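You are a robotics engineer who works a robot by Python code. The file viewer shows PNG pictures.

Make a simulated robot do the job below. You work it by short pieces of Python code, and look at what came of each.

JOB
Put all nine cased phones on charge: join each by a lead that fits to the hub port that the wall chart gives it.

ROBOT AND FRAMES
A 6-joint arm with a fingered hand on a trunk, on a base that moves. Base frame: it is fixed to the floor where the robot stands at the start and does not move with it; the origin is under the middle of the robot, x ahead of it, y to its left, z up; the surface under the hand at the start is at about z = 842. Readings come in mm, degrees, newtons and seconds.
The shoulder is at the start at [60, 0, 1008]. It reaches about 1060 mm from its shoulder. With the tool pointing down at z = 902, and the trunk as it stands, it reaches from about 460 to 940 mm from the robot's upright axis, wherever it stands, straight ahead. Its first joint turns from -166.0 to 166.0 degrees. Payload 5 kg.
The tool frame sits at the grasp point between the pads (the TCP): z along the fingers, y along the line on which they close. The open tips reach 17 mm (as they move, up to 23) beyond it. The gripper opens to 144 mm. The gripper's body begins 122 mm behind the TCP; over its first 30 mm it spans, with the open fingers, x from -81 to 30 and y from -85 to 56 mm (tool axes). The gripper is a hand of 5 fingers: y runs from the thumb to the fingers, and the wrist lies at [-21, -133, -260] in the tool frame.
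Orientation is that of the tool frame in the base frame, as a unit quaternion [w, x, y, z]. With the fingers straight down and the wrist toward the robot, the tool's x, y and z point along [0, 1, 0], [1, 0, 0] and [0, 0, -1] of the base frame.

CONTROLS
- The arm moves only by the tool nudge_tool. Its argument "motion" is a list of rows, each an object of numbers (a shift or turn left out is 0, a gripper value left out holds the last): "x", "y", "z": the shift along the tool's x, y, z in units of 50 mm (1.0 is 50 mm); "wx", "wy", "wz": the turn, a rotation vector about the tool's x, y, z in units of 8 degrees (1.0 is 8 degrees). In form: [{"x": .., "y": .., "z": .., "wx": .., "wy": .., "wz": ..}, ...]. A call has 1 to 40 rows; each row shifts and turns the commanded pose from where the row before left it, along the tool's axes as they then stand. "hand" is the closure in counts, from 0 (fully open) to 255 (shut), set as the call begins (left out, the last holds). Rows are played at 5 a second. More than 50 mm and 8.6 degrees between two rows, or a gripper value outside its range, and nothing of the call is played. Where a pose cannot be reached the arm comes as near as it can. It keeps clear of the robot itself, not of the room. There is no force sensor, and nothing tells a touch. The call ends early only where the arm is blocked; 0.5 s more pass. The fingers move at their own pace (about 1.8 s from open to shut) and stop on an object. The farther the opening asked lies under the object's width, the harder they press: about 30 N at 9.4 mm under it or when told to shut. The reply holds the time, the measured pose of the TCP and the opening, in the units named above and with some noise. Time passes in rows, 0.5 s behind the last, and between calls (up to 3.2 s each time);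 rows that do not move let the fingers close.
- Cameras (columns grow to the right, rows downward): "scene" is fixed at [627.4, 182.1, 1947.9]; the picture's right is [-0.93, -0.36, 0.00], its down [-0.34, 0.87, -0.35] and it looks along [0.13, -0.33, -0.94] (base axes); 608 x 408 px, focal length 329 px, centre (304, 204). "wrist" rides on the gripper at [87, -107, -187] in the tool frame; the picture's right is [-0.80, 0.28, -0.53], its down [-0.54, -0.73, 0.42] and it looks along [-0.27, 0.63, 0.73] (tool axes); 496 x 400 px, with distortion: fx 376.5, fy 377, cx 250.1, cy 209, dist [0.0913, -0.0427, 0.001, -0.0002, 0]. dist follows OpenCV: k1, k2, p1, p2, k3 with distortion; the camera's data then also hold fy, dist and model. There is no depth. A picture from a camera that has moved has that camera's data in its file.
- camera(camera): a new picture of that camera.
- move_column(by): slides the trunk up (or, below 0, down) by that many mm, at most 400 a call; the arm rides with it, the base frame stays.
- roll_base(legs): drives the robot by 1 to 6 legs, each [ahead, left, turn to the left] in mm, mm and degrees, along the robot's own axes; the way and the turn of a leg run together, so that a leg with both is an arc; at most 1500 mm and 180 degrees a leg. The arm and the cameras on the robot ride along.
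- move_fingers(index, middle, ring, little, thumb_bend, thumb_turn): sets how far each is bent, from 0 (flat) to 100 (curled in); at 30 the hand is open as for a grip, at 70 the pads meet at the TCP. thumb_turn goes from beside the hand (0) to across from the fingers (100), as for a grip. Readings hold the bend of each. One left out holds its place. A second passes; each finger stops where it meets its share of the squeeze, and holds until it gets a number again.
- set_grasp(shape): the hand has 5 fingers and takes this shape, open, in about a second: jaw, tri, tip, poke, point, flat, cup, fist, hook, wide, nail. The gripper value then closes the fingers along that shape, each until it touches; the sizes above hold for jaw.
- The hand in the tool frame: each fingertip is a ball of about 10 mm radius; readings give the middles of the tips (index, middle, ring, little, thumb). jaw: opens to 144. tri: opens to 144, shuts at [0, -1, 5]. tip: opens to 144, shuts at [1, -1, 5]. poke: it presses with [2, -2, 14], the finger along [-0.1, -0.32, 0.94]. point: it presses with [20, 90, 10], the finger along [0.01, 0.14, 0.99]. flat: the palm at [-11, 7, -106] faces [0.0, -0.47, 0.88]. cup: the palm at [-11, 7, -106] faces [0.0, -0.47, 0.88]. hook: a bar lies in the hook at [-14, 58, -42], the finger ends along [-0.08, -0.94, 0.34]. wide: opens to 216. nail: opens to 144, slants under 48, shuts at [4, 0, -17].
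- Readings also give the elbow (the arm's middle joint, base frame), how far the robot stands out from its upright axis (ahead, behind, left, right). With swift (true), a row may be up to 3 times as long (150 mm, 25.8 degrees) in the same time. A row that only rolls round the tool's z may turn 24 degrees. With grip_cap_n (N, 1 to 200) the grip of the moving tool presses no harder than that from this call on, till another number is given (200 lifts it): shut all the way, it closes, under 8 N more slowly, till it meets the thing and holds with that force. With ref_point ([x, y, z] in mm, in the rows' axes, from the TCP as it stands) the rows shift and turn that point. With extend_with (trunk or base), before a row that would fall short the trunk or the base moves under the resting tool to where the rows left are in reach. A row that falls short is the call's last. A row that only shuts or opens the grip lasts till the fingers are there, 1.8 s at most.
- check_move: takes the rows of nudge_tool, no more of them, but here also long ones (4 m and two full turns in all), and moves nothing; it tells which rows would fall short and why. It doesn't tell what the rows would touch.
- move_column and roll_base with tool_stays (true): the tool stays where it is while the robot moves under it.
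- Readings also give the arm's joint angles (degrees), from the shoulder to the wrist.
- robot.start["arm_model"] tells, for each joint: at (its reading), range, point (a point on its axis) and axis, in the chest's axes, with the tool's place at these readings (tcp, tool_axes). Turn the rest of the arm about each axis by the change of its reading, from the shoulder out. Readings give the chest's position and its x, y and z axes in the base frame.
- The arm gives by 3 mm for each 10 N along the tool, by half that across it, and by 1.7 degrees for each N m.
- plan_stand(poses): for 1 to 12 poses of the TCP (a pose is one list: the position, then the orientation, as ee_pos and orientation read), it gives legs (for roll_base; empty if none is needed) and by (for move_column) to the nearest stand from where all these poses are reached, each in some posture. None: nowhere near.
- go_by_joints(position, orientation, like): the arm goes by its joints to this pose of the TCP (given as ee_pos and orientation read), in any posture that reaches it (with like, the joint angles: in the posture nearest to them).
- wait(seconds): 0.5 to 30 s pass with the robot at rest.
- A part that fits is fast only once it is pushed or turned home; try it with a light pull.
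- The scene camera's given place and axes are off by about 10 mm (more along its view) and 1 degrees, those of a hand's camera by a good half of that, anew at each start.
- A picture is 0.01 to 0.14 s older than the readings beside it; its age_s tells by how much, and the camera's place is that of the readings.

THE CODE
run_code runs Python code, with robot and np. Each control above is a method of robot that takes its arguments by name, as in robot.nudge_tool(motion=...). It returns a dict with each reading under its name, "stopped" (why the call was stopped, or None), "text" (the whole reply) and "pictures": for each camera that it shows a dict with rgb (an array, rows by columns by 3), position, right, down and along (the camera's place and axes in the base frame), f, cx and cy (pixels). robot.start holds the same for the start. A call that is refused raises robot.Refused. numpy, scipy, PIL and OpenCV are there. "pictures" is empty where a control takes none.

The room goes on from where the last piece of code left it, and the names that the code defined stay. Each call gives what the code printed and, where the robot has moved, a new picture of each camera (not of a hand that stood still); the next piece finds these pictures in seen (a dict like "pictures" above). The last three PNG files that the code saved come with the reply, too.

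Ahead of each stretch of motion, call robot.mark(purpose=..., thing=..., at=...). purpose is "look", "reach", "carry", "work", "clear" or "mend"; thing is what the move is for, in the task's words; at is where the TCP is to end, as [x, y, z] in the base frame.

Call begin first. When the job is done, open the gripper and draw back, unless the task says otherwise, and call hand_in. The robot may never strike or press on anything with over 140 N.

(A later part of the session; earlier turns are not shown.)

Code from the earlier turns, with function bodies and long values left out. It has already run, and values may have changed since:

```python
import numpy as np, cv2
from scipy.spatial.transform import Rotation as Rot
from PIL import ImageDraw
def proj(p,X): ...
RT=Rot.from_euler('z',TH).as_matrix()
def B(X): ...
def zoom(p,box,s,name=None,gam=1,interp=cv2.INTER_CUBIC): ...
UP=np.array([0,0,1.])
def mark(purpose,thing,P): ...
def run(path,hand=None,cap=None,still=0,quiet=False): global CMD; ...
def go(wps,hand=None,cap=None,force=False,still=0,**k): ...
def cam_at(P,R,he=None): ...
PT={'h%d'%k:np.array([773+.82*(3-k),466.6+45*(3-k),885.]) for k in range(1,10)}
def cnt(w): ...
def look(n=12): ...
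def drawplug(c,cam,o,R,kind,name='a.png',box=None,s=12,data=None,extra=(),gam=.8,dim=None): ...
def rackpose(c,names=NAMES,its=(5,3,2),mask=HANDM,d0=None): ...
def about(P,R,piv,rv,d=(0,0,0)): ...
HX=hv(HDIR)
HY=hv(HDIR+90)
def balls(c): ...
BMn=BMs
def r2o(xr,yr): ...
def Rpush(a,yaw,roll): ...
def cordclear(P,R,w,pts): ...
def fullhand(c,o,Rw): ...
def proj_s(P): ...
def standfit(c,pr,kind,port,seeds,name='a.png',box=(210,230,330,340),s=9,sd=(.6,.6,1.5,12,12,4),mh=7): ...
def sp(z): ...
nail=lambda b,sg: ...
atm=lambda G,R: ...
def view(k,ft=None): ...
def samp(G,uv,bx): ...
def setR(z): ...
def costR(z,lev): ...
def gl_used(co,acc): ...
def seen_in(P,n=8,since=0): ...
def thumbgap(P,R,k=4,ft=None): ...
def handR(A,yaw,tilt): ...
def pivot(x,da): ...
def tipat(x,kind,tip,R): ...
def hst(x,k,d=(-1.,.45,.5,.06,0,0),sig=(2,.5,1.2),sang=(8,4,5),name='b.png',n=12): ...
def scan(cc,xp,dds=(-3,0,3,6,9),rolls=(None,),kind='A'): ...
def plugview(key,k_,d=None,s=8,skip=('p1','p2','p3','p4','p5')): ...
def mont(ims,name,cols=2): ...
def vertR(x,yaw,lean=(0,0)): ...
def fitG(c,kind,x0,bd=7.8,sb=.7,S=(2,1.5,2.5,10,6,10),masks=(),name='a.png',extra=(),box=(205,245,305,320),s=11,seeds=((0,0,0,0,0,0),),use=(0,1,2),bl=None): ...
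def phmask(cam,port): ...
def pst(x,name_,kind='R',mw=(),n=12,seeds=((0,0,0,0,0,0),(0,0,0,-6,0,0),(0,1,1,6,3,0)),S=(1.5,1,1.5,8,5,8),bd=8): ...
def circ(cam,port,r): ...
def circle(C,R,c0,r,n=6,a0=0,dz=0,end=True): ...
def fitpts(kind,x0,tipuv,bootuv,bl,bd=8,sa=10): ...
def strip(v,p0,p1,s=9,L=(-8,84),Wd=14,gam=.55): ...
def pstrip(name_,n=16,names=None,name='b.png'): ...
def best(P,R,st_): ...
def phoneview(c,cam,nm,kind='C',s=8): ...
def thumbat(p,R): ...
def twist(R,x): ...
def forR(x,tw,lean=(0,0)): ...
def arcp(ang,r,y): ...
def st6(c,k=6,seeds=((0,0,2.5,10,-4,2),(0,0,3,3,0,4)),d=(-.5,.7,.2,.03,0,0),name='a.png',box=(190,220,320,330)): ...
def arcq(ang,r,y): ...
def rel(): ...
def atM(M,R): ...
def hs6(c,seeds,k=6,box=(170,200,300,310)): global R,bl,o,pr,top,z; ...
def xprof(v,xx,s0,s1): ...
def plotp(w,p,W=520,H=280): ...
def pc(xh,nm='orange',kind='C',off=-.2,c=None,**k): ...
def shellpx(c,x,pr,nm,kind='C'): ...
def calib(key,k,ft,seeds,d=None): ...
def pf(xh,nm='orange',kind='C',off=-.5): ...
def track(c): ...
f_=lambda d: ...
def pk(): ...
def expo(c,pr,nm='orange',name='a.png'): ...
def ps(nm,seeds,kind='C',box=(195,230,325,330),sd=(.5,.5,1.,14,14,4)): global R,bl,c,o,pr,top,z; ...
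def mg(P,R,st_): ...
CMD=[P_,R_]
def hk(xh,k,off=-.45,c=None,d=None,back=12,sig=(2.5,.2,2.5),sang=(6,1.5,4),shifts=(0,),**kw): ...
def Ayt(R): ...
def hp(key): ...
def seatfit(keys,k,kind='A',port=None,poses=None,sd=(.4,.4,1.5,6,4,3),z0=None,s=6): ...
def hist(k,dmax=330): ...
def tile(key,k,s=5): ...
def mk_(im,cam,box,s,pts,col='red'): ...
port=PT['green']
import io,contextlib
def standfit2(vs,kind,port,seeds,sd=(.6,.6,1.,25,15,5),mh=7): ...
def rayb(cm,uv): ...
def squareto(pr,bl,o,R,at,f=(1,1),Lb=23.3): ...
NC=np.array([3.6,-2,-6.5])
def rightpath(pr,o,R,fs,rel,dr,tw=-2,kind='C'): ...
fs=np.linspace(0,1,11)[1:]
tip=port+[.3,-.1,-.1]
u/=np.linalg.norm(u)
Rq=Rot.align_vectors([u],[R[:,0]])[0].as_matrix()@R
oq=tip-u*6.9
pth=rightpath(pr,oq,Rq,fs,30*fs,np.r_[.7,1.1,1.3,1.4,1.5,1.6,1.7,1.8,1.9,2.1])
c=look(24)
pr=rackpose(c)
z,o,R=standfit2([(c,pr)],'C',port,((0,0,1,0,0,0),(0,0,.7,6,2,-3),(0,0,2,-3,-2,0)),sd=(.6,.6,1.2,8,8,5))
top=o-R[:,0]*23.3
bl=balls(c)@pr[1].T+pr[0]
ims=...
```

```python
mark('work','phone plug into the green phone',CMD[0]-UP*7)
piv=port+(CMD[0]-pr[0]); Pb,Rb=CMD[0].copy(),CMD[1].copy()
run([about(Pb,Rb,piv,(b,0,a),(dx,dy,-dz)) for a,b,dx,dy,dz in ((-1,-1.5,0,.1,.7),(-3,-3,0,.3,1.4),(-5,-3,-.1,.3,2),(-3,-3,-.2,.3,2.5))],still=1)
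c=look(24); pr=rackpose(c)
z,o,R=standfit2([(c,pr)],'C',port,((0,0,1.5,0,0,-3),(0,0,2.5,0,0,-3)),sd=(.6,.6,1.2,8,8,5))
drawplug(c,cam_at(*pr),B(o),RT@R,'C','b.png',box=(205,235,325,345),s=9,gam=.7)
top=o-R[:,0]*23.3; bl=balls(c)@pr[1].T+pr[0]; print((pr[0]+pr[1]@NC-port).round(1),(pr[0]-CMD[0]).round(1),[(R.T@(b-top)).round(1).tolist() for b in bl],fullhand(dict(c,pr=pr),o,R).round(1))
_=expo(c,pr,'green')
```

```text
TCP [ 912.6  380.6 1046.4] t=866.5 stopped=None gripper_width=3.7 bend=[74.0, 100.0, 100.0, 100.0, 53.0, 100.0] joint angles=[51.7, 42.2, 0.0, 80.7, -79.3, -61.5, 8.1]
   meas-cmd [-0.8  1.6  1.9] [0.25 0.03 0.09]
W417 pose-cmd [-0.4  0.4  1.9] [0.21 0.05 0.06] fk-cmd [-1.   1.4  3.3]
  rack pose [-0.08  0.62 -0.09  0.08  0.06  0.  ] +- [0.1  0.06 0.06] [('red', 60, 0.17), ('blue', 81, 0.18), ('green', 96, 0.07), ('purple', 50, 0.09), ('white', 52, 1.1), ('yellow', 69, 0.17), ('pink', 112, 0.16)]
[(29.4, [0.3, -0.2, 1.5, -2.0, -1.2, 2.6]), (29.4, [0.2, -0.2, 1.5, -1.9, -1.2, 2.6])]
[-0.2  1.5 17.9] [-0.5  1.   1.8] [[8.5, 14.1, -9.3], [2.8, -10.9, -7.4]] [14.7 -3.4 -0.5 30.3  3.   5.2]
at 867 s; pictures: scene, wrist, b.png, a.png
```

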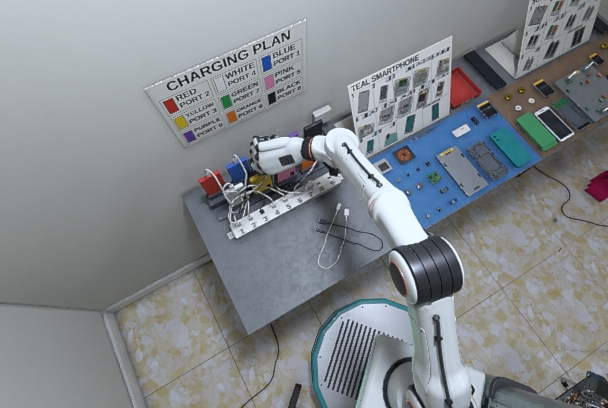

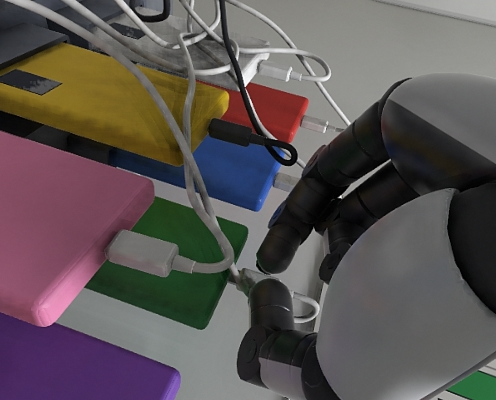

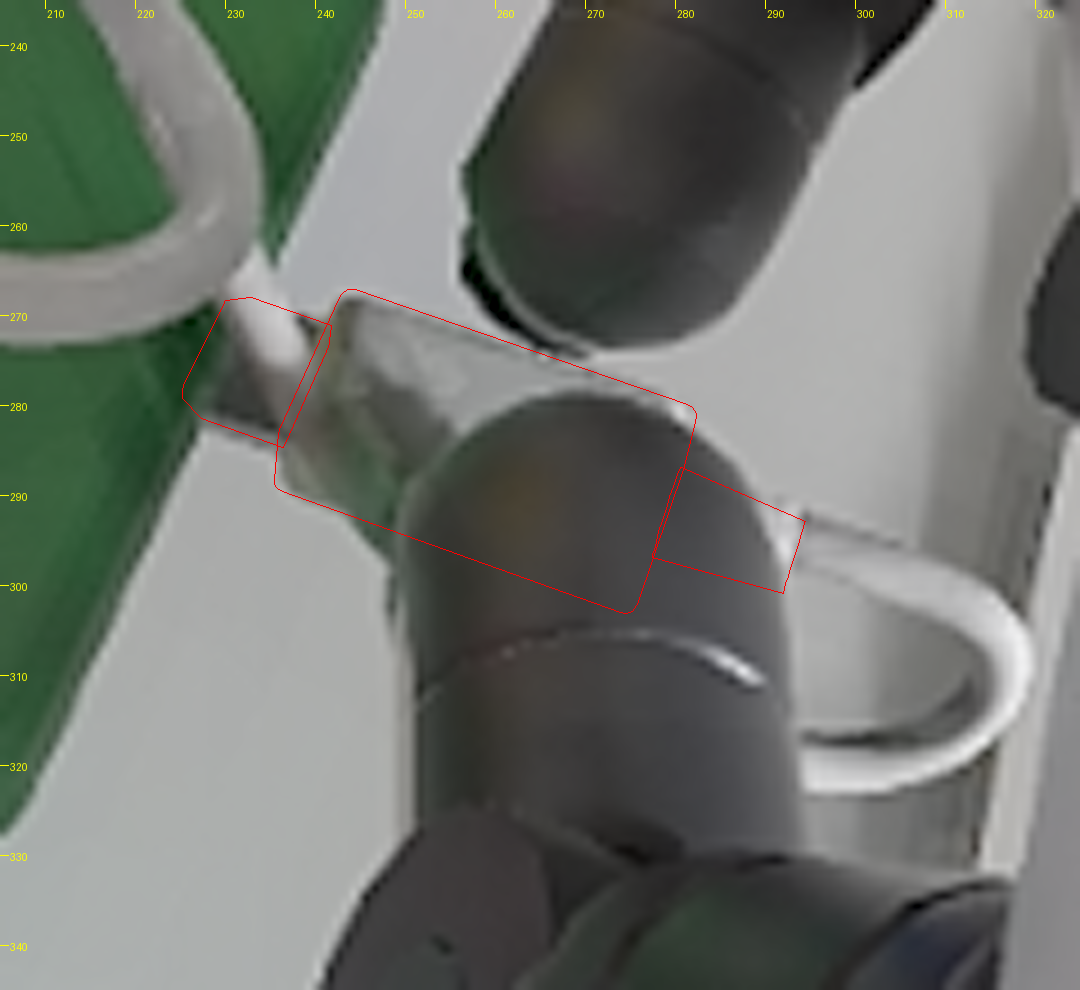

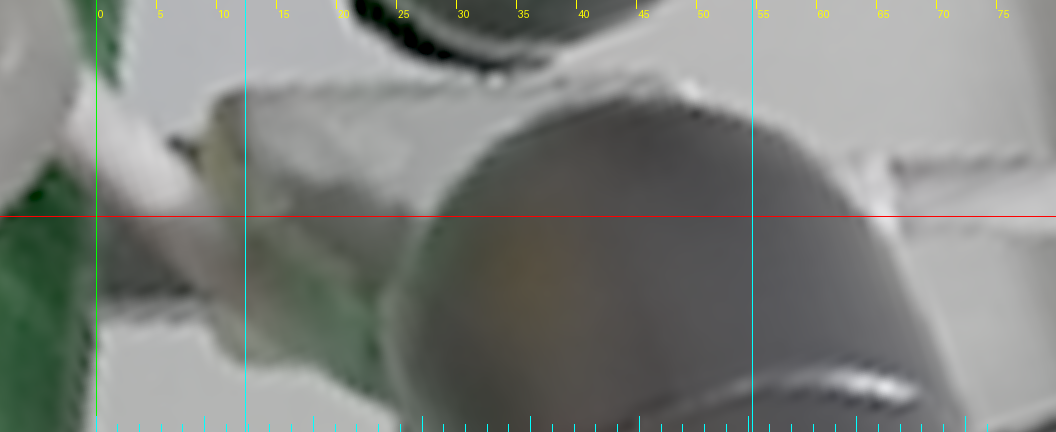

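```python
piv=port+(CMD[0]-pr[0]); Pb,Rb=CMD[0].copy(),CMD[1].copy()
run([about(Pb,Rb,piv,(b,0,a),(dx,dy,-dz)) for a,b,dx,dy,dz in ((3,.5,.5,-.2,.3),(5,1,.9,-.4,.6),(2,1,.9,-.6,.9),(-2,1,.6,-.6,1.2),(0,1,.5,-.6,1.5))],still=1)
def stat(box=(205,235,325,345),seeds=((0,0,1.8,0,0,-3),(0,0,3,0,0,-3)),nm='green'):
    global c,pr,z,o,R,top,bl
    c=look(24); pr=rackpose(c); port=PT[nm]
    z,o,R=standfit2([(c,pr)],'C',port,seeds,sd=(.6,.6,2,10,10,5))
    drawplug(c,cam_at(*pr),B(o),RT@R,'C','b.png',box=box,s=9,gam=.7)
    top=o-R[:,0]*23.3; bl=balls(c)@pr[1].T+pr[0]; print('NC',(pr[0]+pr[1]@NC-port).round(1),'mid',(bl.mean(0)-port).round(1),'lag',(pr[0]-CMD[0]).round(1),[(R.T@(b-top)).round(1).tolist() for b in bl],fullhand(dict(c,pr=pr),o,R).round(1),Ayt(CMD[1]))
    expo(c,pr,nm)
stat()
```

```text
TCP [ 912.6  377.9 1043.9] t=867.9 stopped=None gripper_width=3.6 bend=[74.0, 100.0, 100.0, 100.0, 53.0, 100.0] joint angles=[52.1, 42.8, 0.0, 80.4, -78.4, -62.4, 8.2]
   meas-cmd [-1.3 -0.3  0.8] [-0.09  0.03  0.19]
W418 pose-cmd [-0.9 -0.6 -0.3] [-0.07  0.06  0.16] fk-cmd [-1.1 -0.3  2.2]
  rack pose [ 0.07  0.23 -0.41  0.18  0.09  0.05] +- [0.11 0.06 0.06] [('red', 58, 0.37), ('blue', 79, 0.14), ('green', 91, 0.12), ('purple', 50, 0.12), ('white', 52, 0.4), ('yellow', 69, 0.23), ('pink', 113, 0.2)]
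[(26.8, [0.4, -0.4, 1.2, 10.0, 14.8, 0.8]), (26.5, [0.0, 0.1, 1.4, 1.5, 4.6, 0.5])]
NC [-0.1 -0.9 14. ] mid [-8.9 -4.2 19.2] lag [-0.8 -0.4 -0.7] [[12.9, 1.4, -13.6], [13.8, -18.7, -11.4]] [ 10.2   0.2  -0.8  16.2 -12.2   8.2] [28.   7.6 -1.4]
at 869 s; pictures: scene, wrist, b.png, a.png
```

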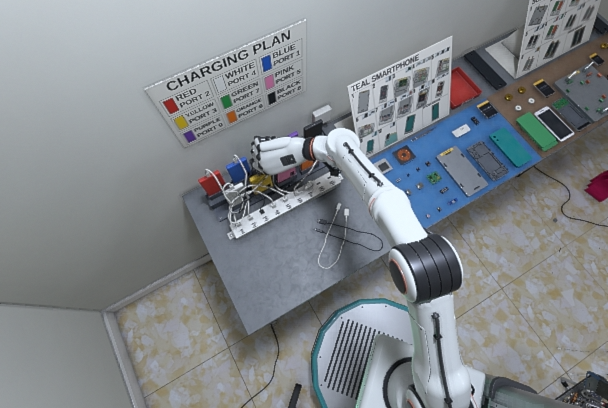

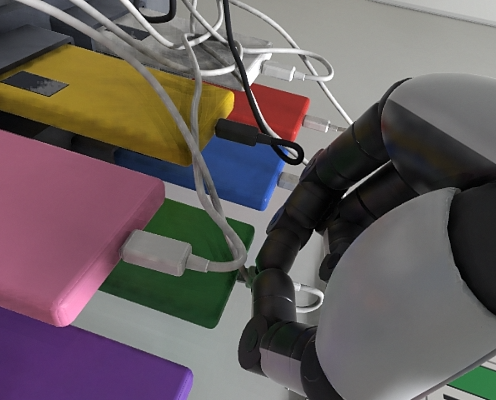

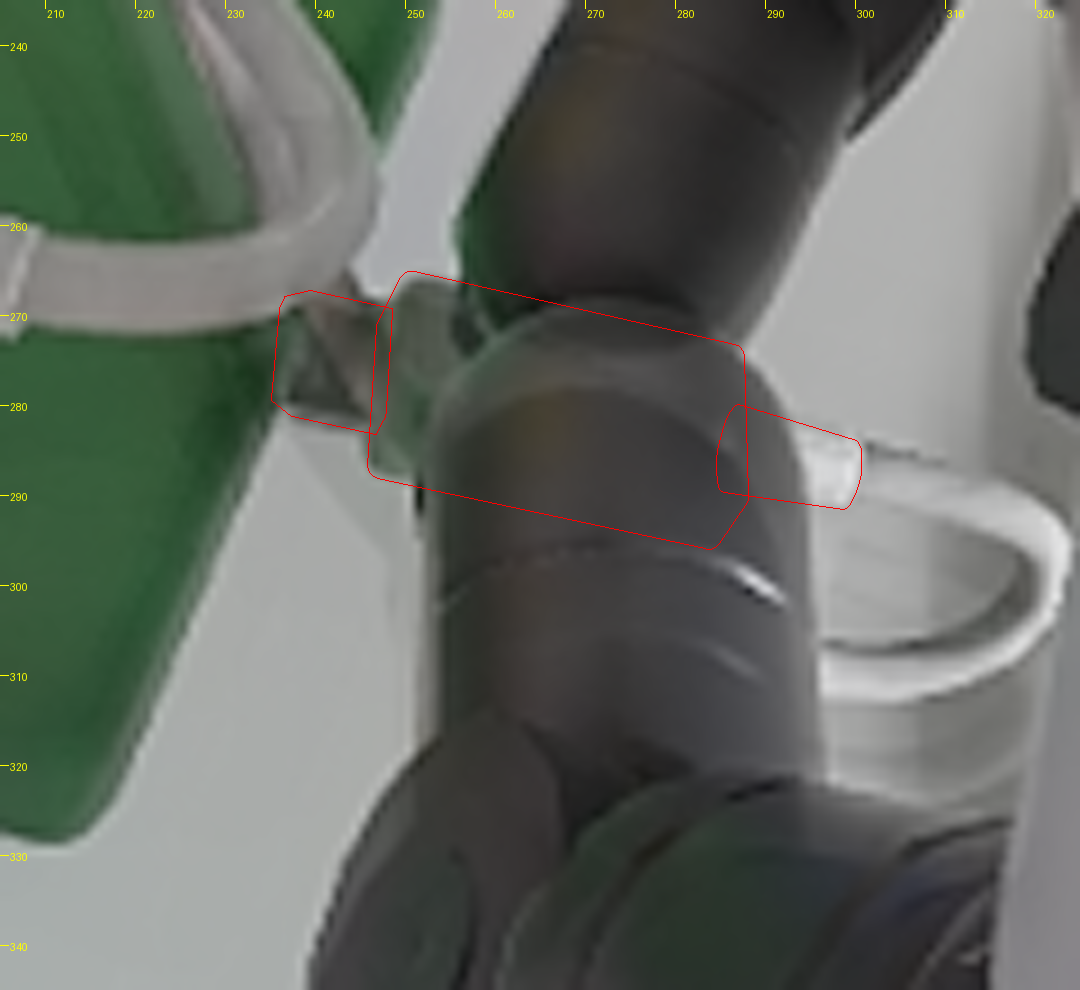

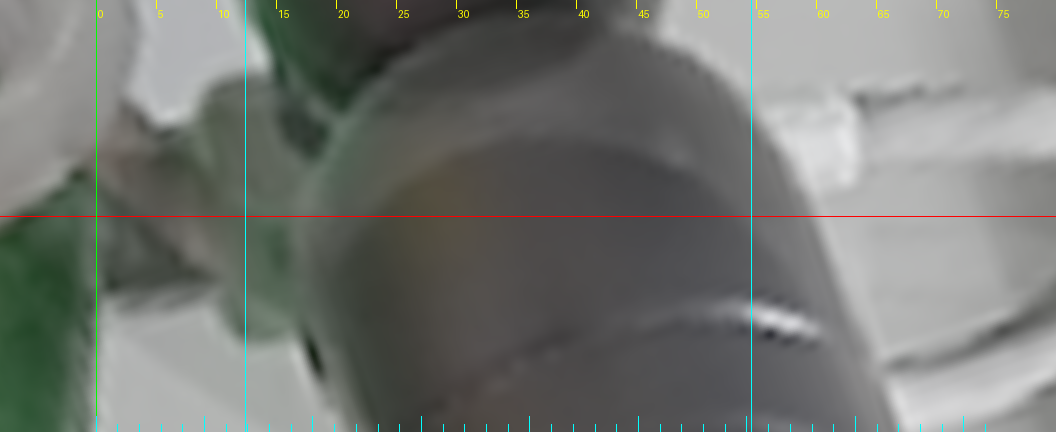

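```python
stat(seeds=((0,0,1.4,10,14,0),(0,0,1.4,2,4,0),(0,0,1.4,18,18,0)))
zoom(c,(215,235,335,345),9,'a.png',gam=.6)
```

```text
W419 pose-cmd [-0.8 -0.6 -0.4] [-0.08  0.07  0.15] fk-cmd [-1.1 -0.3  2.2]
  rack pose [ 0.02  0.19 -0.29  0.17  0.09  0.05] +- [0.1  0.06 0.06] [('red', 58, 0.28), ('blue', 79, 0.14), ('green', 91, 0.09), ('purple', 50, 0.11), ('white', 52, 0.32), ('yellow', 69, 0.23), ('pink', 113, 0.2)]
[(29.3, [0.4, -0.4, 1.2, 10.1, 14.8, 2.3]), (29.2, [0.4, -0.4, 1.2, 9.9, 14.8, 2.7]), (28.3, [0.4, -0.1, 1.4, -1.6, 6.5, -2.3])]
NC [-0.  -0.9 13.9] mid [-9.2 -2.1 19. ] lag [-0.8 -0.4 -0.7] [[12.8, 2.1, -13.6], [13.4, -14.5, -12.5]] [ 10.2   0.2  -0.8  16.1 -12.2   6.7] [28.   7.6 -1.4]
at 869 s; pictures: b.png, a.png
```

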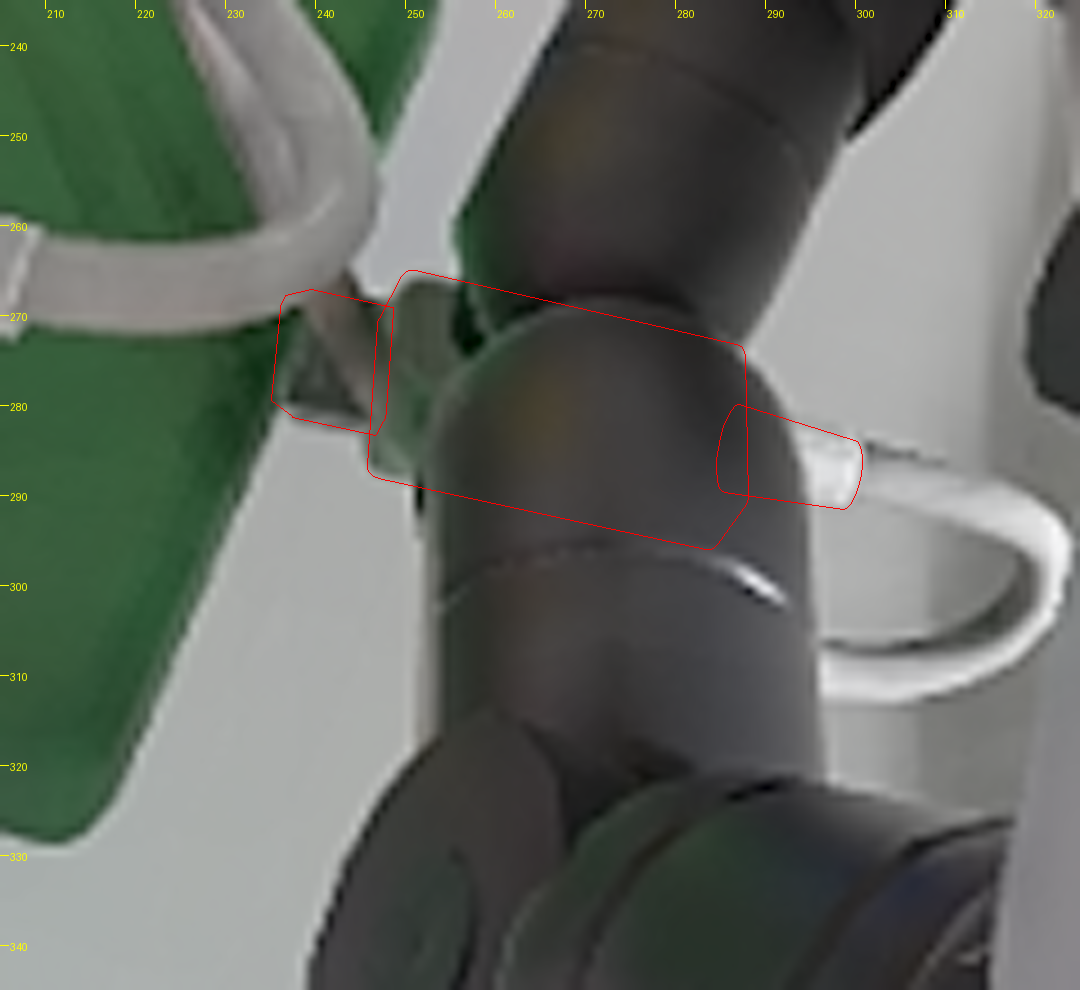

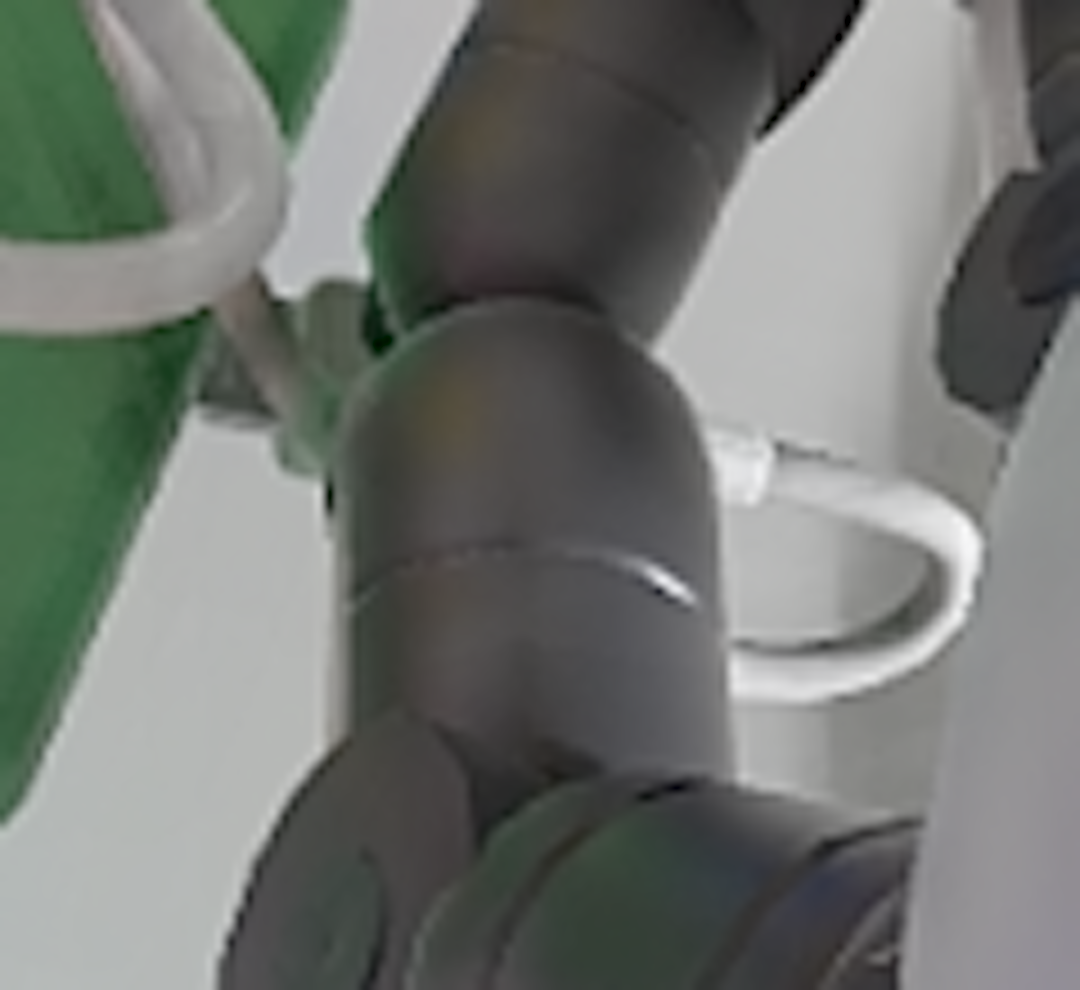

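```python
g0=(CMD[0]+[-2.5,0,1.5],CMD[1])
g1=atM(port+[-11,-2,27],handR(36,3,1)); g2=atM(port+[-8,-2.5,37],handR(56,-2,4))
mark('mend','phone plug standing loose in the green phone\'s socket',g2[0])
run([g0])
go([g1,g2],v=7,w=5,hand=cnt(14),still=1)
stat(seeds=((0,0,1.4,20,-12,0),(0,0,1.4,8,0,0),(0,0,1.,28,-10,0)),box=(185,235,315,350))
```

```text
TCP [ 910.3  378.6 1045.5] t=870.0 stopped=None gripper_width=0.0 bend=[76.0, 100.0, 100.0, 100.0, 56.0, 100.0] joint angles=[52.2, 42.3, 0.0, 80.9, -78.4, -62.5, 8.0]
   meas-cmd [-1.1  0.4  0.9] [-0.09  0.03  0.19]
  sim: rows 9 err 0.0 jump 9 margin 56 q5 59..70 clear 30 ('knuckle', 'back') q [  50.   49.    0.   58. -106.  -70.   66.]
TCP [ 910.7  376.1 1052.9] t=872.5 stopped=None gripper_width=14.6 bend=[73.0, 93.0, 95.0, 96.0, 51.0, 100.0] joint angles=[50.0, 48.4, 0.0, 58.4, -105.8, -69.3, 66.2]
   meas-cmd [ 0.2  1.1 -0.6] [ 0.09 -0.06  0.08]
W420 pose-cmd [ 0.4  0.8 -0. ] [ 0.07 -0.01  0.07] fk-cmd [-0.3  0.6  1.5]
  rack pose [-0.22  0.25  0.12  0.02 -0.   -0.03] +- [0.1  0.06 0.1 ] [('red', 66, 0.1), ('blue', 78, 0.13), ('green', 88, 0.09), ('purple', 39, 0.09), ('white', 73, 0.46), ('yellow', 71, 0.17), ('pink', 88, 0.17)]
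[(36.8, [0.4, -0.6, 1.5, 9.7, 0.8, 0.5]), (36.7, [0.4, -0.6, 1.6, 9.9, 0.9, 0.5]), (36.6, [0.3, -0.6, 1.5, 9.9, 0.9, 0.5])]
NC [-2.  -1.6 28.5] mid [-7.5 -0.6 37. ] lag [0.1 1.  0.1] [[-6.8, 17.3, -13.4], [-6.0, -18.5, -15.3]] [13.6 -2.4 14.7 46.3 -5.3 -1.7] [56. -2.  4.]
at 872 s; pictures: scene, wrist, b.png, a.png
```

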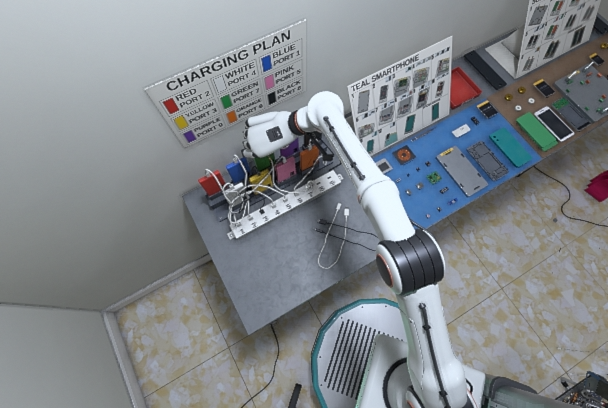

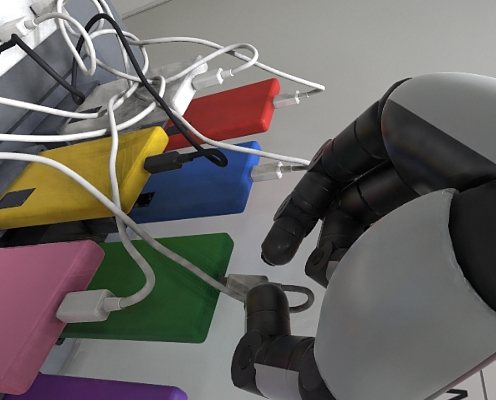

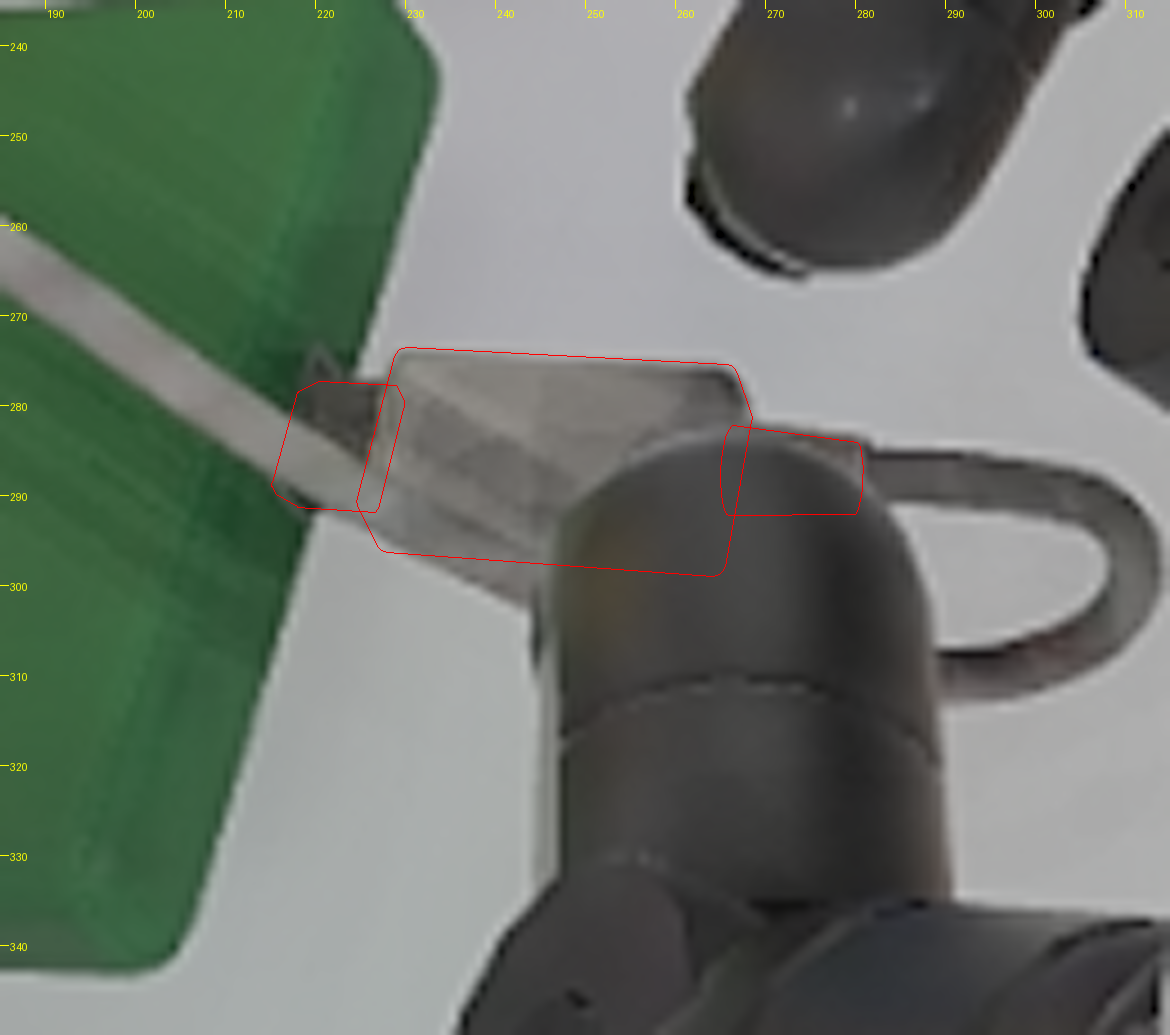

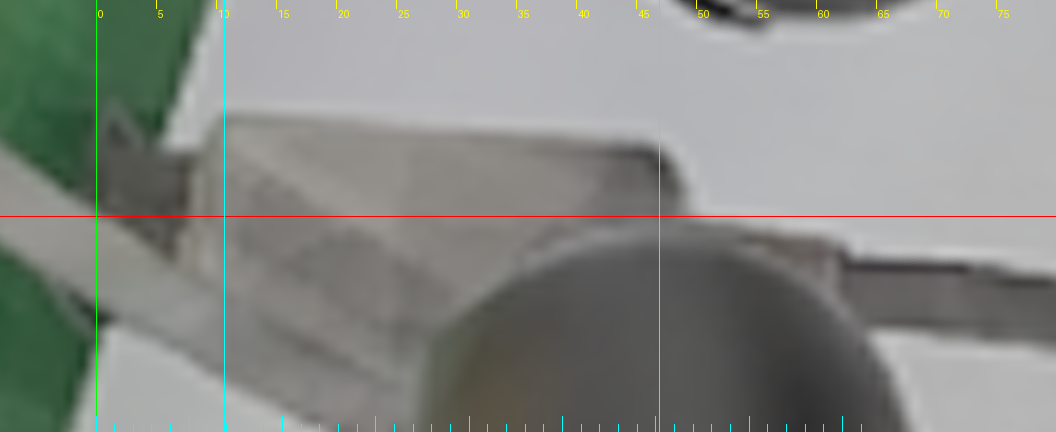

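```python
tgt=top+R@np.array([-5.6,0,-4.6]); print((tgt-port).round(1))
g=atM(tgt+[-.5,-1.6,0],handR(61,-3,3))
go([g],v=4,w=3,still=1)
stat(seeds=((0.4,-.5,1.5,10,1,0),(0.4,-.5,1.4,18,0,0),(0.4,-.5,1.,25,-5,0)),box=(195,235,325,350))
```

```text
[ 1.9 -0.1 34.6]
  sim: rows 5 err 0.0 jump 4 margin 45 q5 70..76 clear 44 ('curl', 'wall') q [  49.   54.    0.   47. -110.  -76.   79.]
TCP [ 917.   377.1 1050.1] t=873.8 stopped=None gripper_width=14.6 bend=[73.0, 93.0, 95.0, 96.0, 51.0, 100.0] joint angles=[49.3, 53.7, 0.0, 47.9, -109.9, -75.1, 78.5]
   meas-cmd [-1.8  1.5  0.1] [ 0.11 -0.02 -0.09]
W421 pose-cmd [-1.5  1.2  0.4] [ 0.13 -0.01 -0.09] fk-cmd [-1.6  0.1  1.7]
  rack pose [ 0.74  0.24 -0.06  0.05 -0.02 -0.03] +- [0.1  0.05 0.12] [('red', 66, 0.1), ('blue', 79, 0.17), ('green', 86, 0.1), ('purple', 37, 0.08), ('white', 56, 0.25), ('yellow', 67, 0.13), ('pink', 85, 0.09)]
[(30.1, [0.5, -0.8, 1.7, 10.2, 2.0, -2.9]), (29.9, [0.5, -0.8, 1.7, 10.2, 2.0, -3.0]), (29.3, [0.5, -0.7, 1.5, 9.1, 0.8, -4.1])]
NC [ 5.7 -0.5 25.8] mid [ 1.1  0.9 34.8] lag [-0.8  1.5  0.4] [[-6.3, 17.7, -5.9], [-5.5, -17.7, -6.0]] [17.1 -3.5  9.7 50.9 -5.8  0.6] [61. -3.  3.]
at 874 s; pictures: scene, wrist, b.png, a.png
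```

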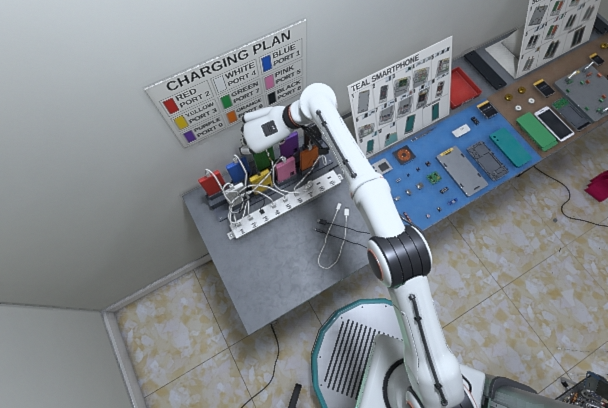

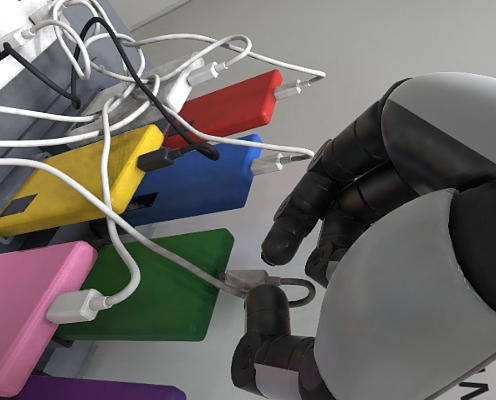

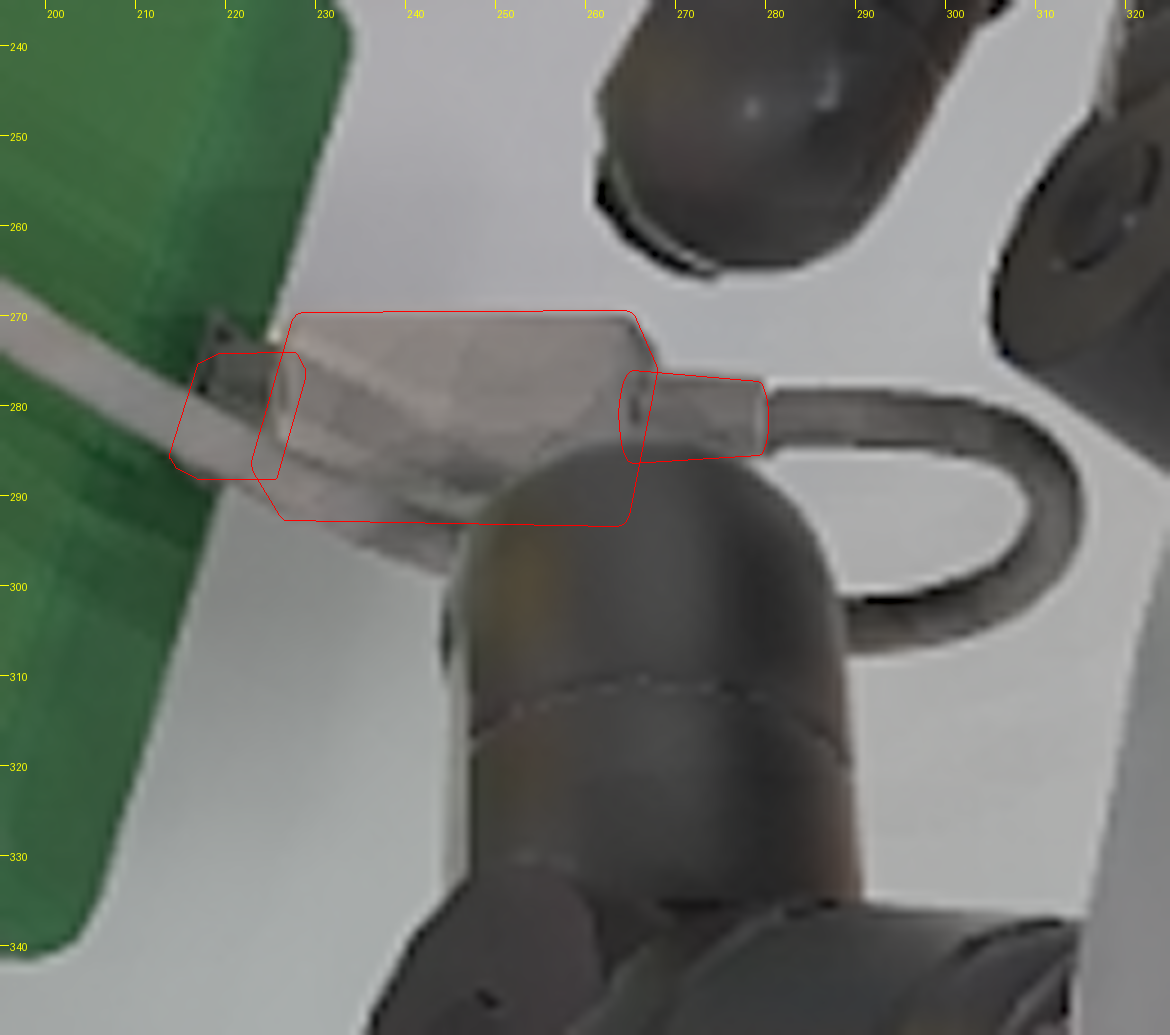

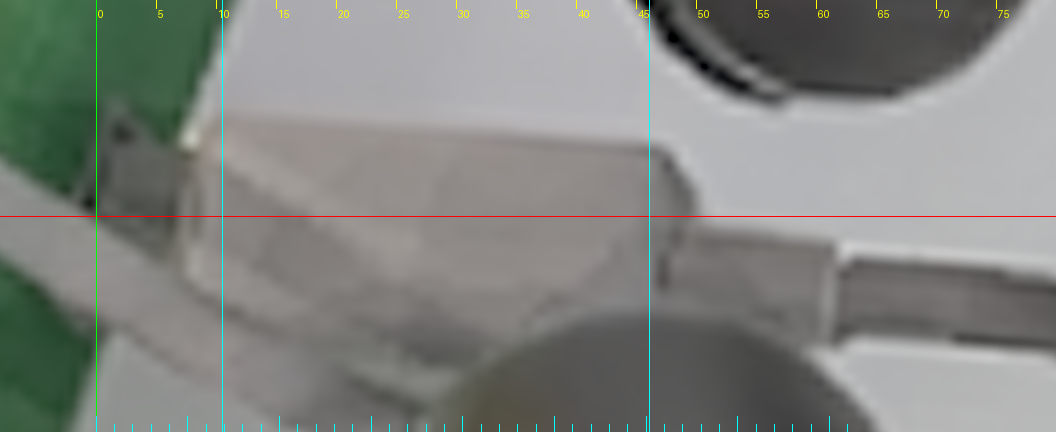

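```python
g=(CMD[0]+[1.4,-.2,-.6],CMD[1])
run([g],quiet=True)
run([g],hand=255,cap=13,still=2)
stat(seeds=((0.4,-.5,1.5,10,1,0),(0.4,-.5,1.4,18,0,0),(0.4,-.5,1.5,3,0,0)),box=(195,235,325,350))
```

```text
TCP [ 918.6  377.4 1048.4] t=874.3 gripper_width=14.6
   meas-cmd [-1.7  2.  -1. ] [ 0.11 -0.02 -0.09]
TCP [ 919.5  377.3 1050. ] t=875.8 stopped=None gripper_width=5.3 bend=[74.0, 98.0, 100.0, 100.0, 54.0, 100.0] joint angles=[49.3, 54.1, 0.0, 47.1, -109.8, -75.3, 78.7]
   meas-cmd [-0.8  1.9  0.6] [ 0.18 -0.26 -0.11]
W422 pose-cmd [-1.1  1.2  1. ] [ 0.19 -0.19 -0.07] fk-cmd [-0.7  0.3  3.6]
  rack pose [ 0.74 -0.19  0.48  0.03  0.01 -0.06] +- [0.1  0.05 0.12] [('red', 66, 0.15), ('blue', 78, 0.15), ('green', 87, 0.1), ('purple', 38, 0.1), ('white', 56, 0.27), ('yellow', 66, 0.14), ('pink', 86, 0.1)]
[(17.9, [0.5, -0.6, 0.6, 5.1, 0.2, -1.6]), (17.9, [0.5, -0.6, 0.6, 4.9, 0.1, -1.5]), (17.4, [0.4, -0.6, 0.8, 7.4, 1.4, -1.5])]
NC [ 7.4 -1.1 26.3] mid [ 2.9  0.6 34.9] lag [-0.4  1.   1.5] [[-5.0, 13.2, -0.6], [-5.8, -11.2, -1.0]] [18.9 -3.   7.9 55.8 -3.8 -1.2] [61. -3.  3.]
at 876 s; pictures: scene, wrist, b.png, a.png
```

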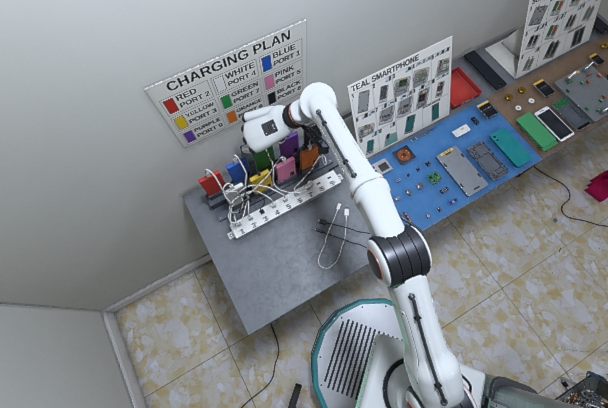

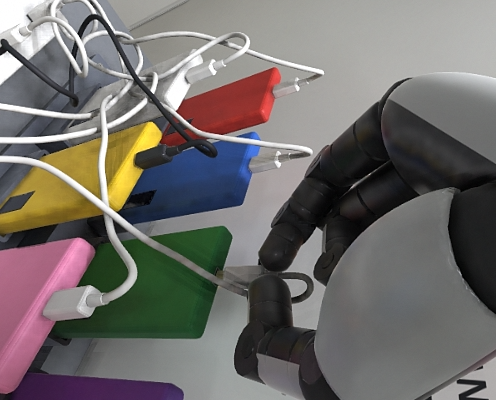

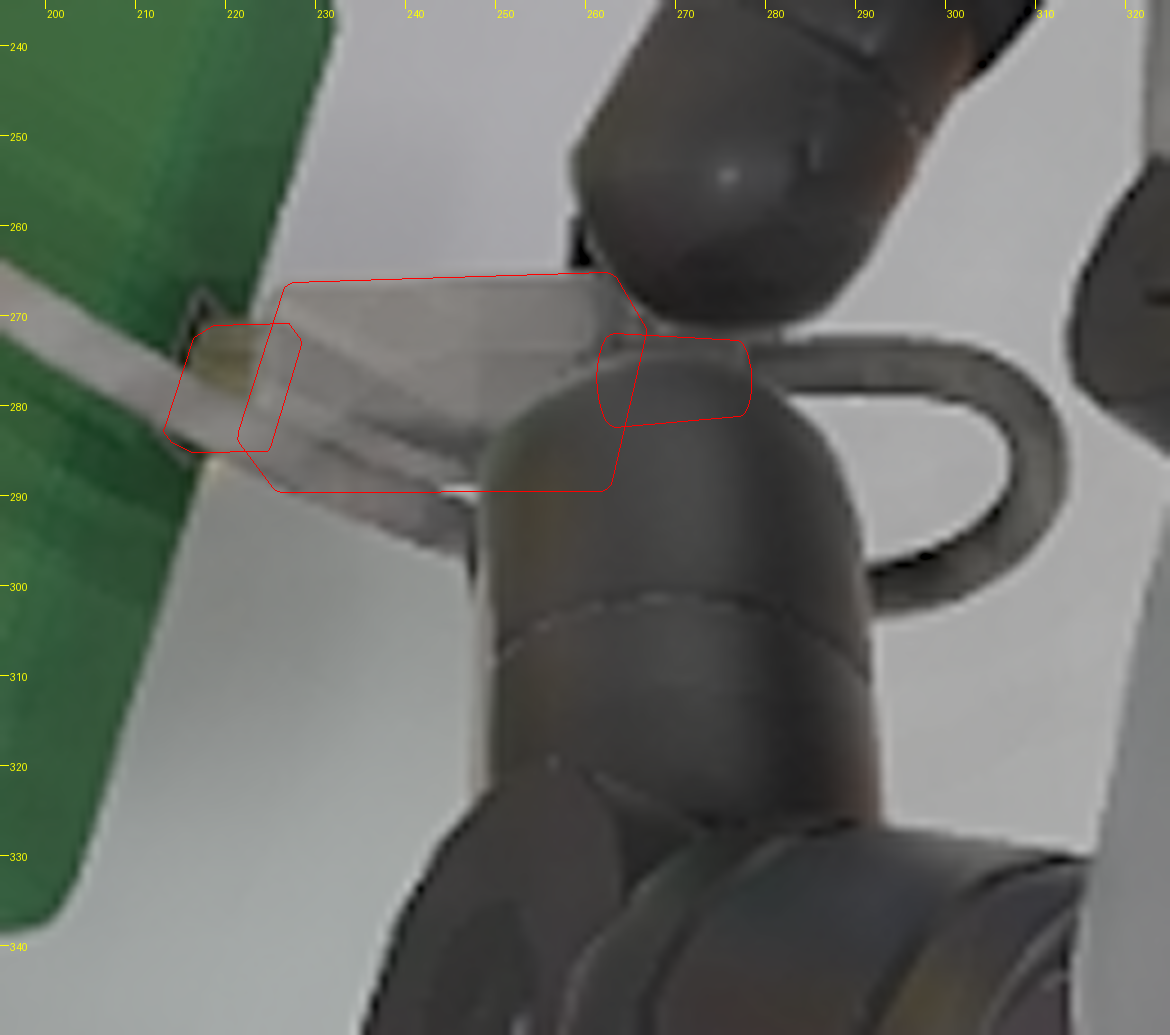

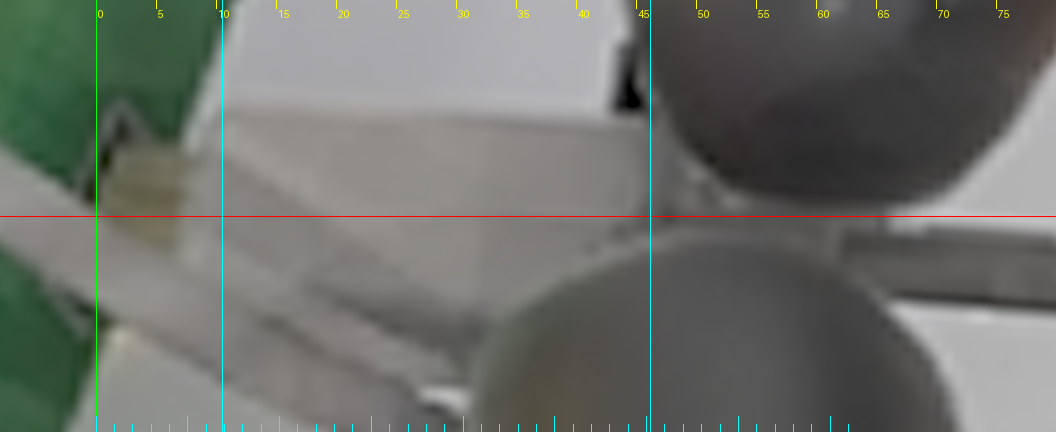

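```python
m0=CMD[0]+CMD[1]@BMn; print((m0-port).round(1))
mark('work','phone plug into the green phone',CMD[0]+[-3,0,-9])
seq=[((-1.6,-.2,-.6),59.5,-3),((-3,-.4,-1.8),58,-2),((-3.4,-.4,-3.6),57,0),((-3.4,-.4,-5.6),57,-2.5),((-3.4,-.4,-7.6),57,-.5)]
run([atM(m0+m,handR(a,y,3)) for m,a,y in seq],still=1)
stat(seeds=((0.3,-.4,4,1,0,0),(0.3,-.4,2,1,0,0),(0.3,-.4,6,0,0,0)),box=(195,235,325,350))
```

```text
[ 2.8 -1.9 34. ]
TCP [ 916.3  377.3 1048.5] t=877.1 stopped=None gripper_width=4.7 bend=[74.0, 100.0, 100.0, 100.0, 55.0, 100.0] joint angles=[49.8, 51.6, 0.0, 52.8, -107.1, -72.4, 69.7]
   meas-cmd [-1.3  1.9  5.9] [ 0.26  0.12 -0.18]
W423 pose-cmd [-1.1  1.7  6.7] [ 0.33  0.07 -0.21] fk-cmd [0.1 0.2 9. ]
  rack pose [ 0.68 -0.08  0.46  0.01 -0.04 -0.06] +- [0.1  0.05 0.11] [('red', 66, 0.12), ('blue', 79, 0.18), ('green', 90, 0.1), ('purple', 40, 0.08), ('white', 56, 0.32), ('yellow', 69, 0.12), ('pink', 91, 0.14)]
[(18.3, [0.2, -0.3, 1.7, -2.3, 0.3, -3.6]), (18.0, [0.2, -0.3, 1.6, -3.0, 0.0, -2.8]), (18.0, [0.2, -0.3, 1.5, -2.6, 0.2, -4.0])]
NC [ 4.7 -0.7 24.8] mid [-1.3  0.8 33. ] lag [-0.4  1.7  7.1] [[-3.2, 13.2, -0.6], [-6.0, -11.3, 0.2]] [18.2 -2.9  7.3 59.4 -3.6  2.7] [57.  -0.5  3. ]
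at 877 s; pictures: scene, wrist, b.png, a.png
```

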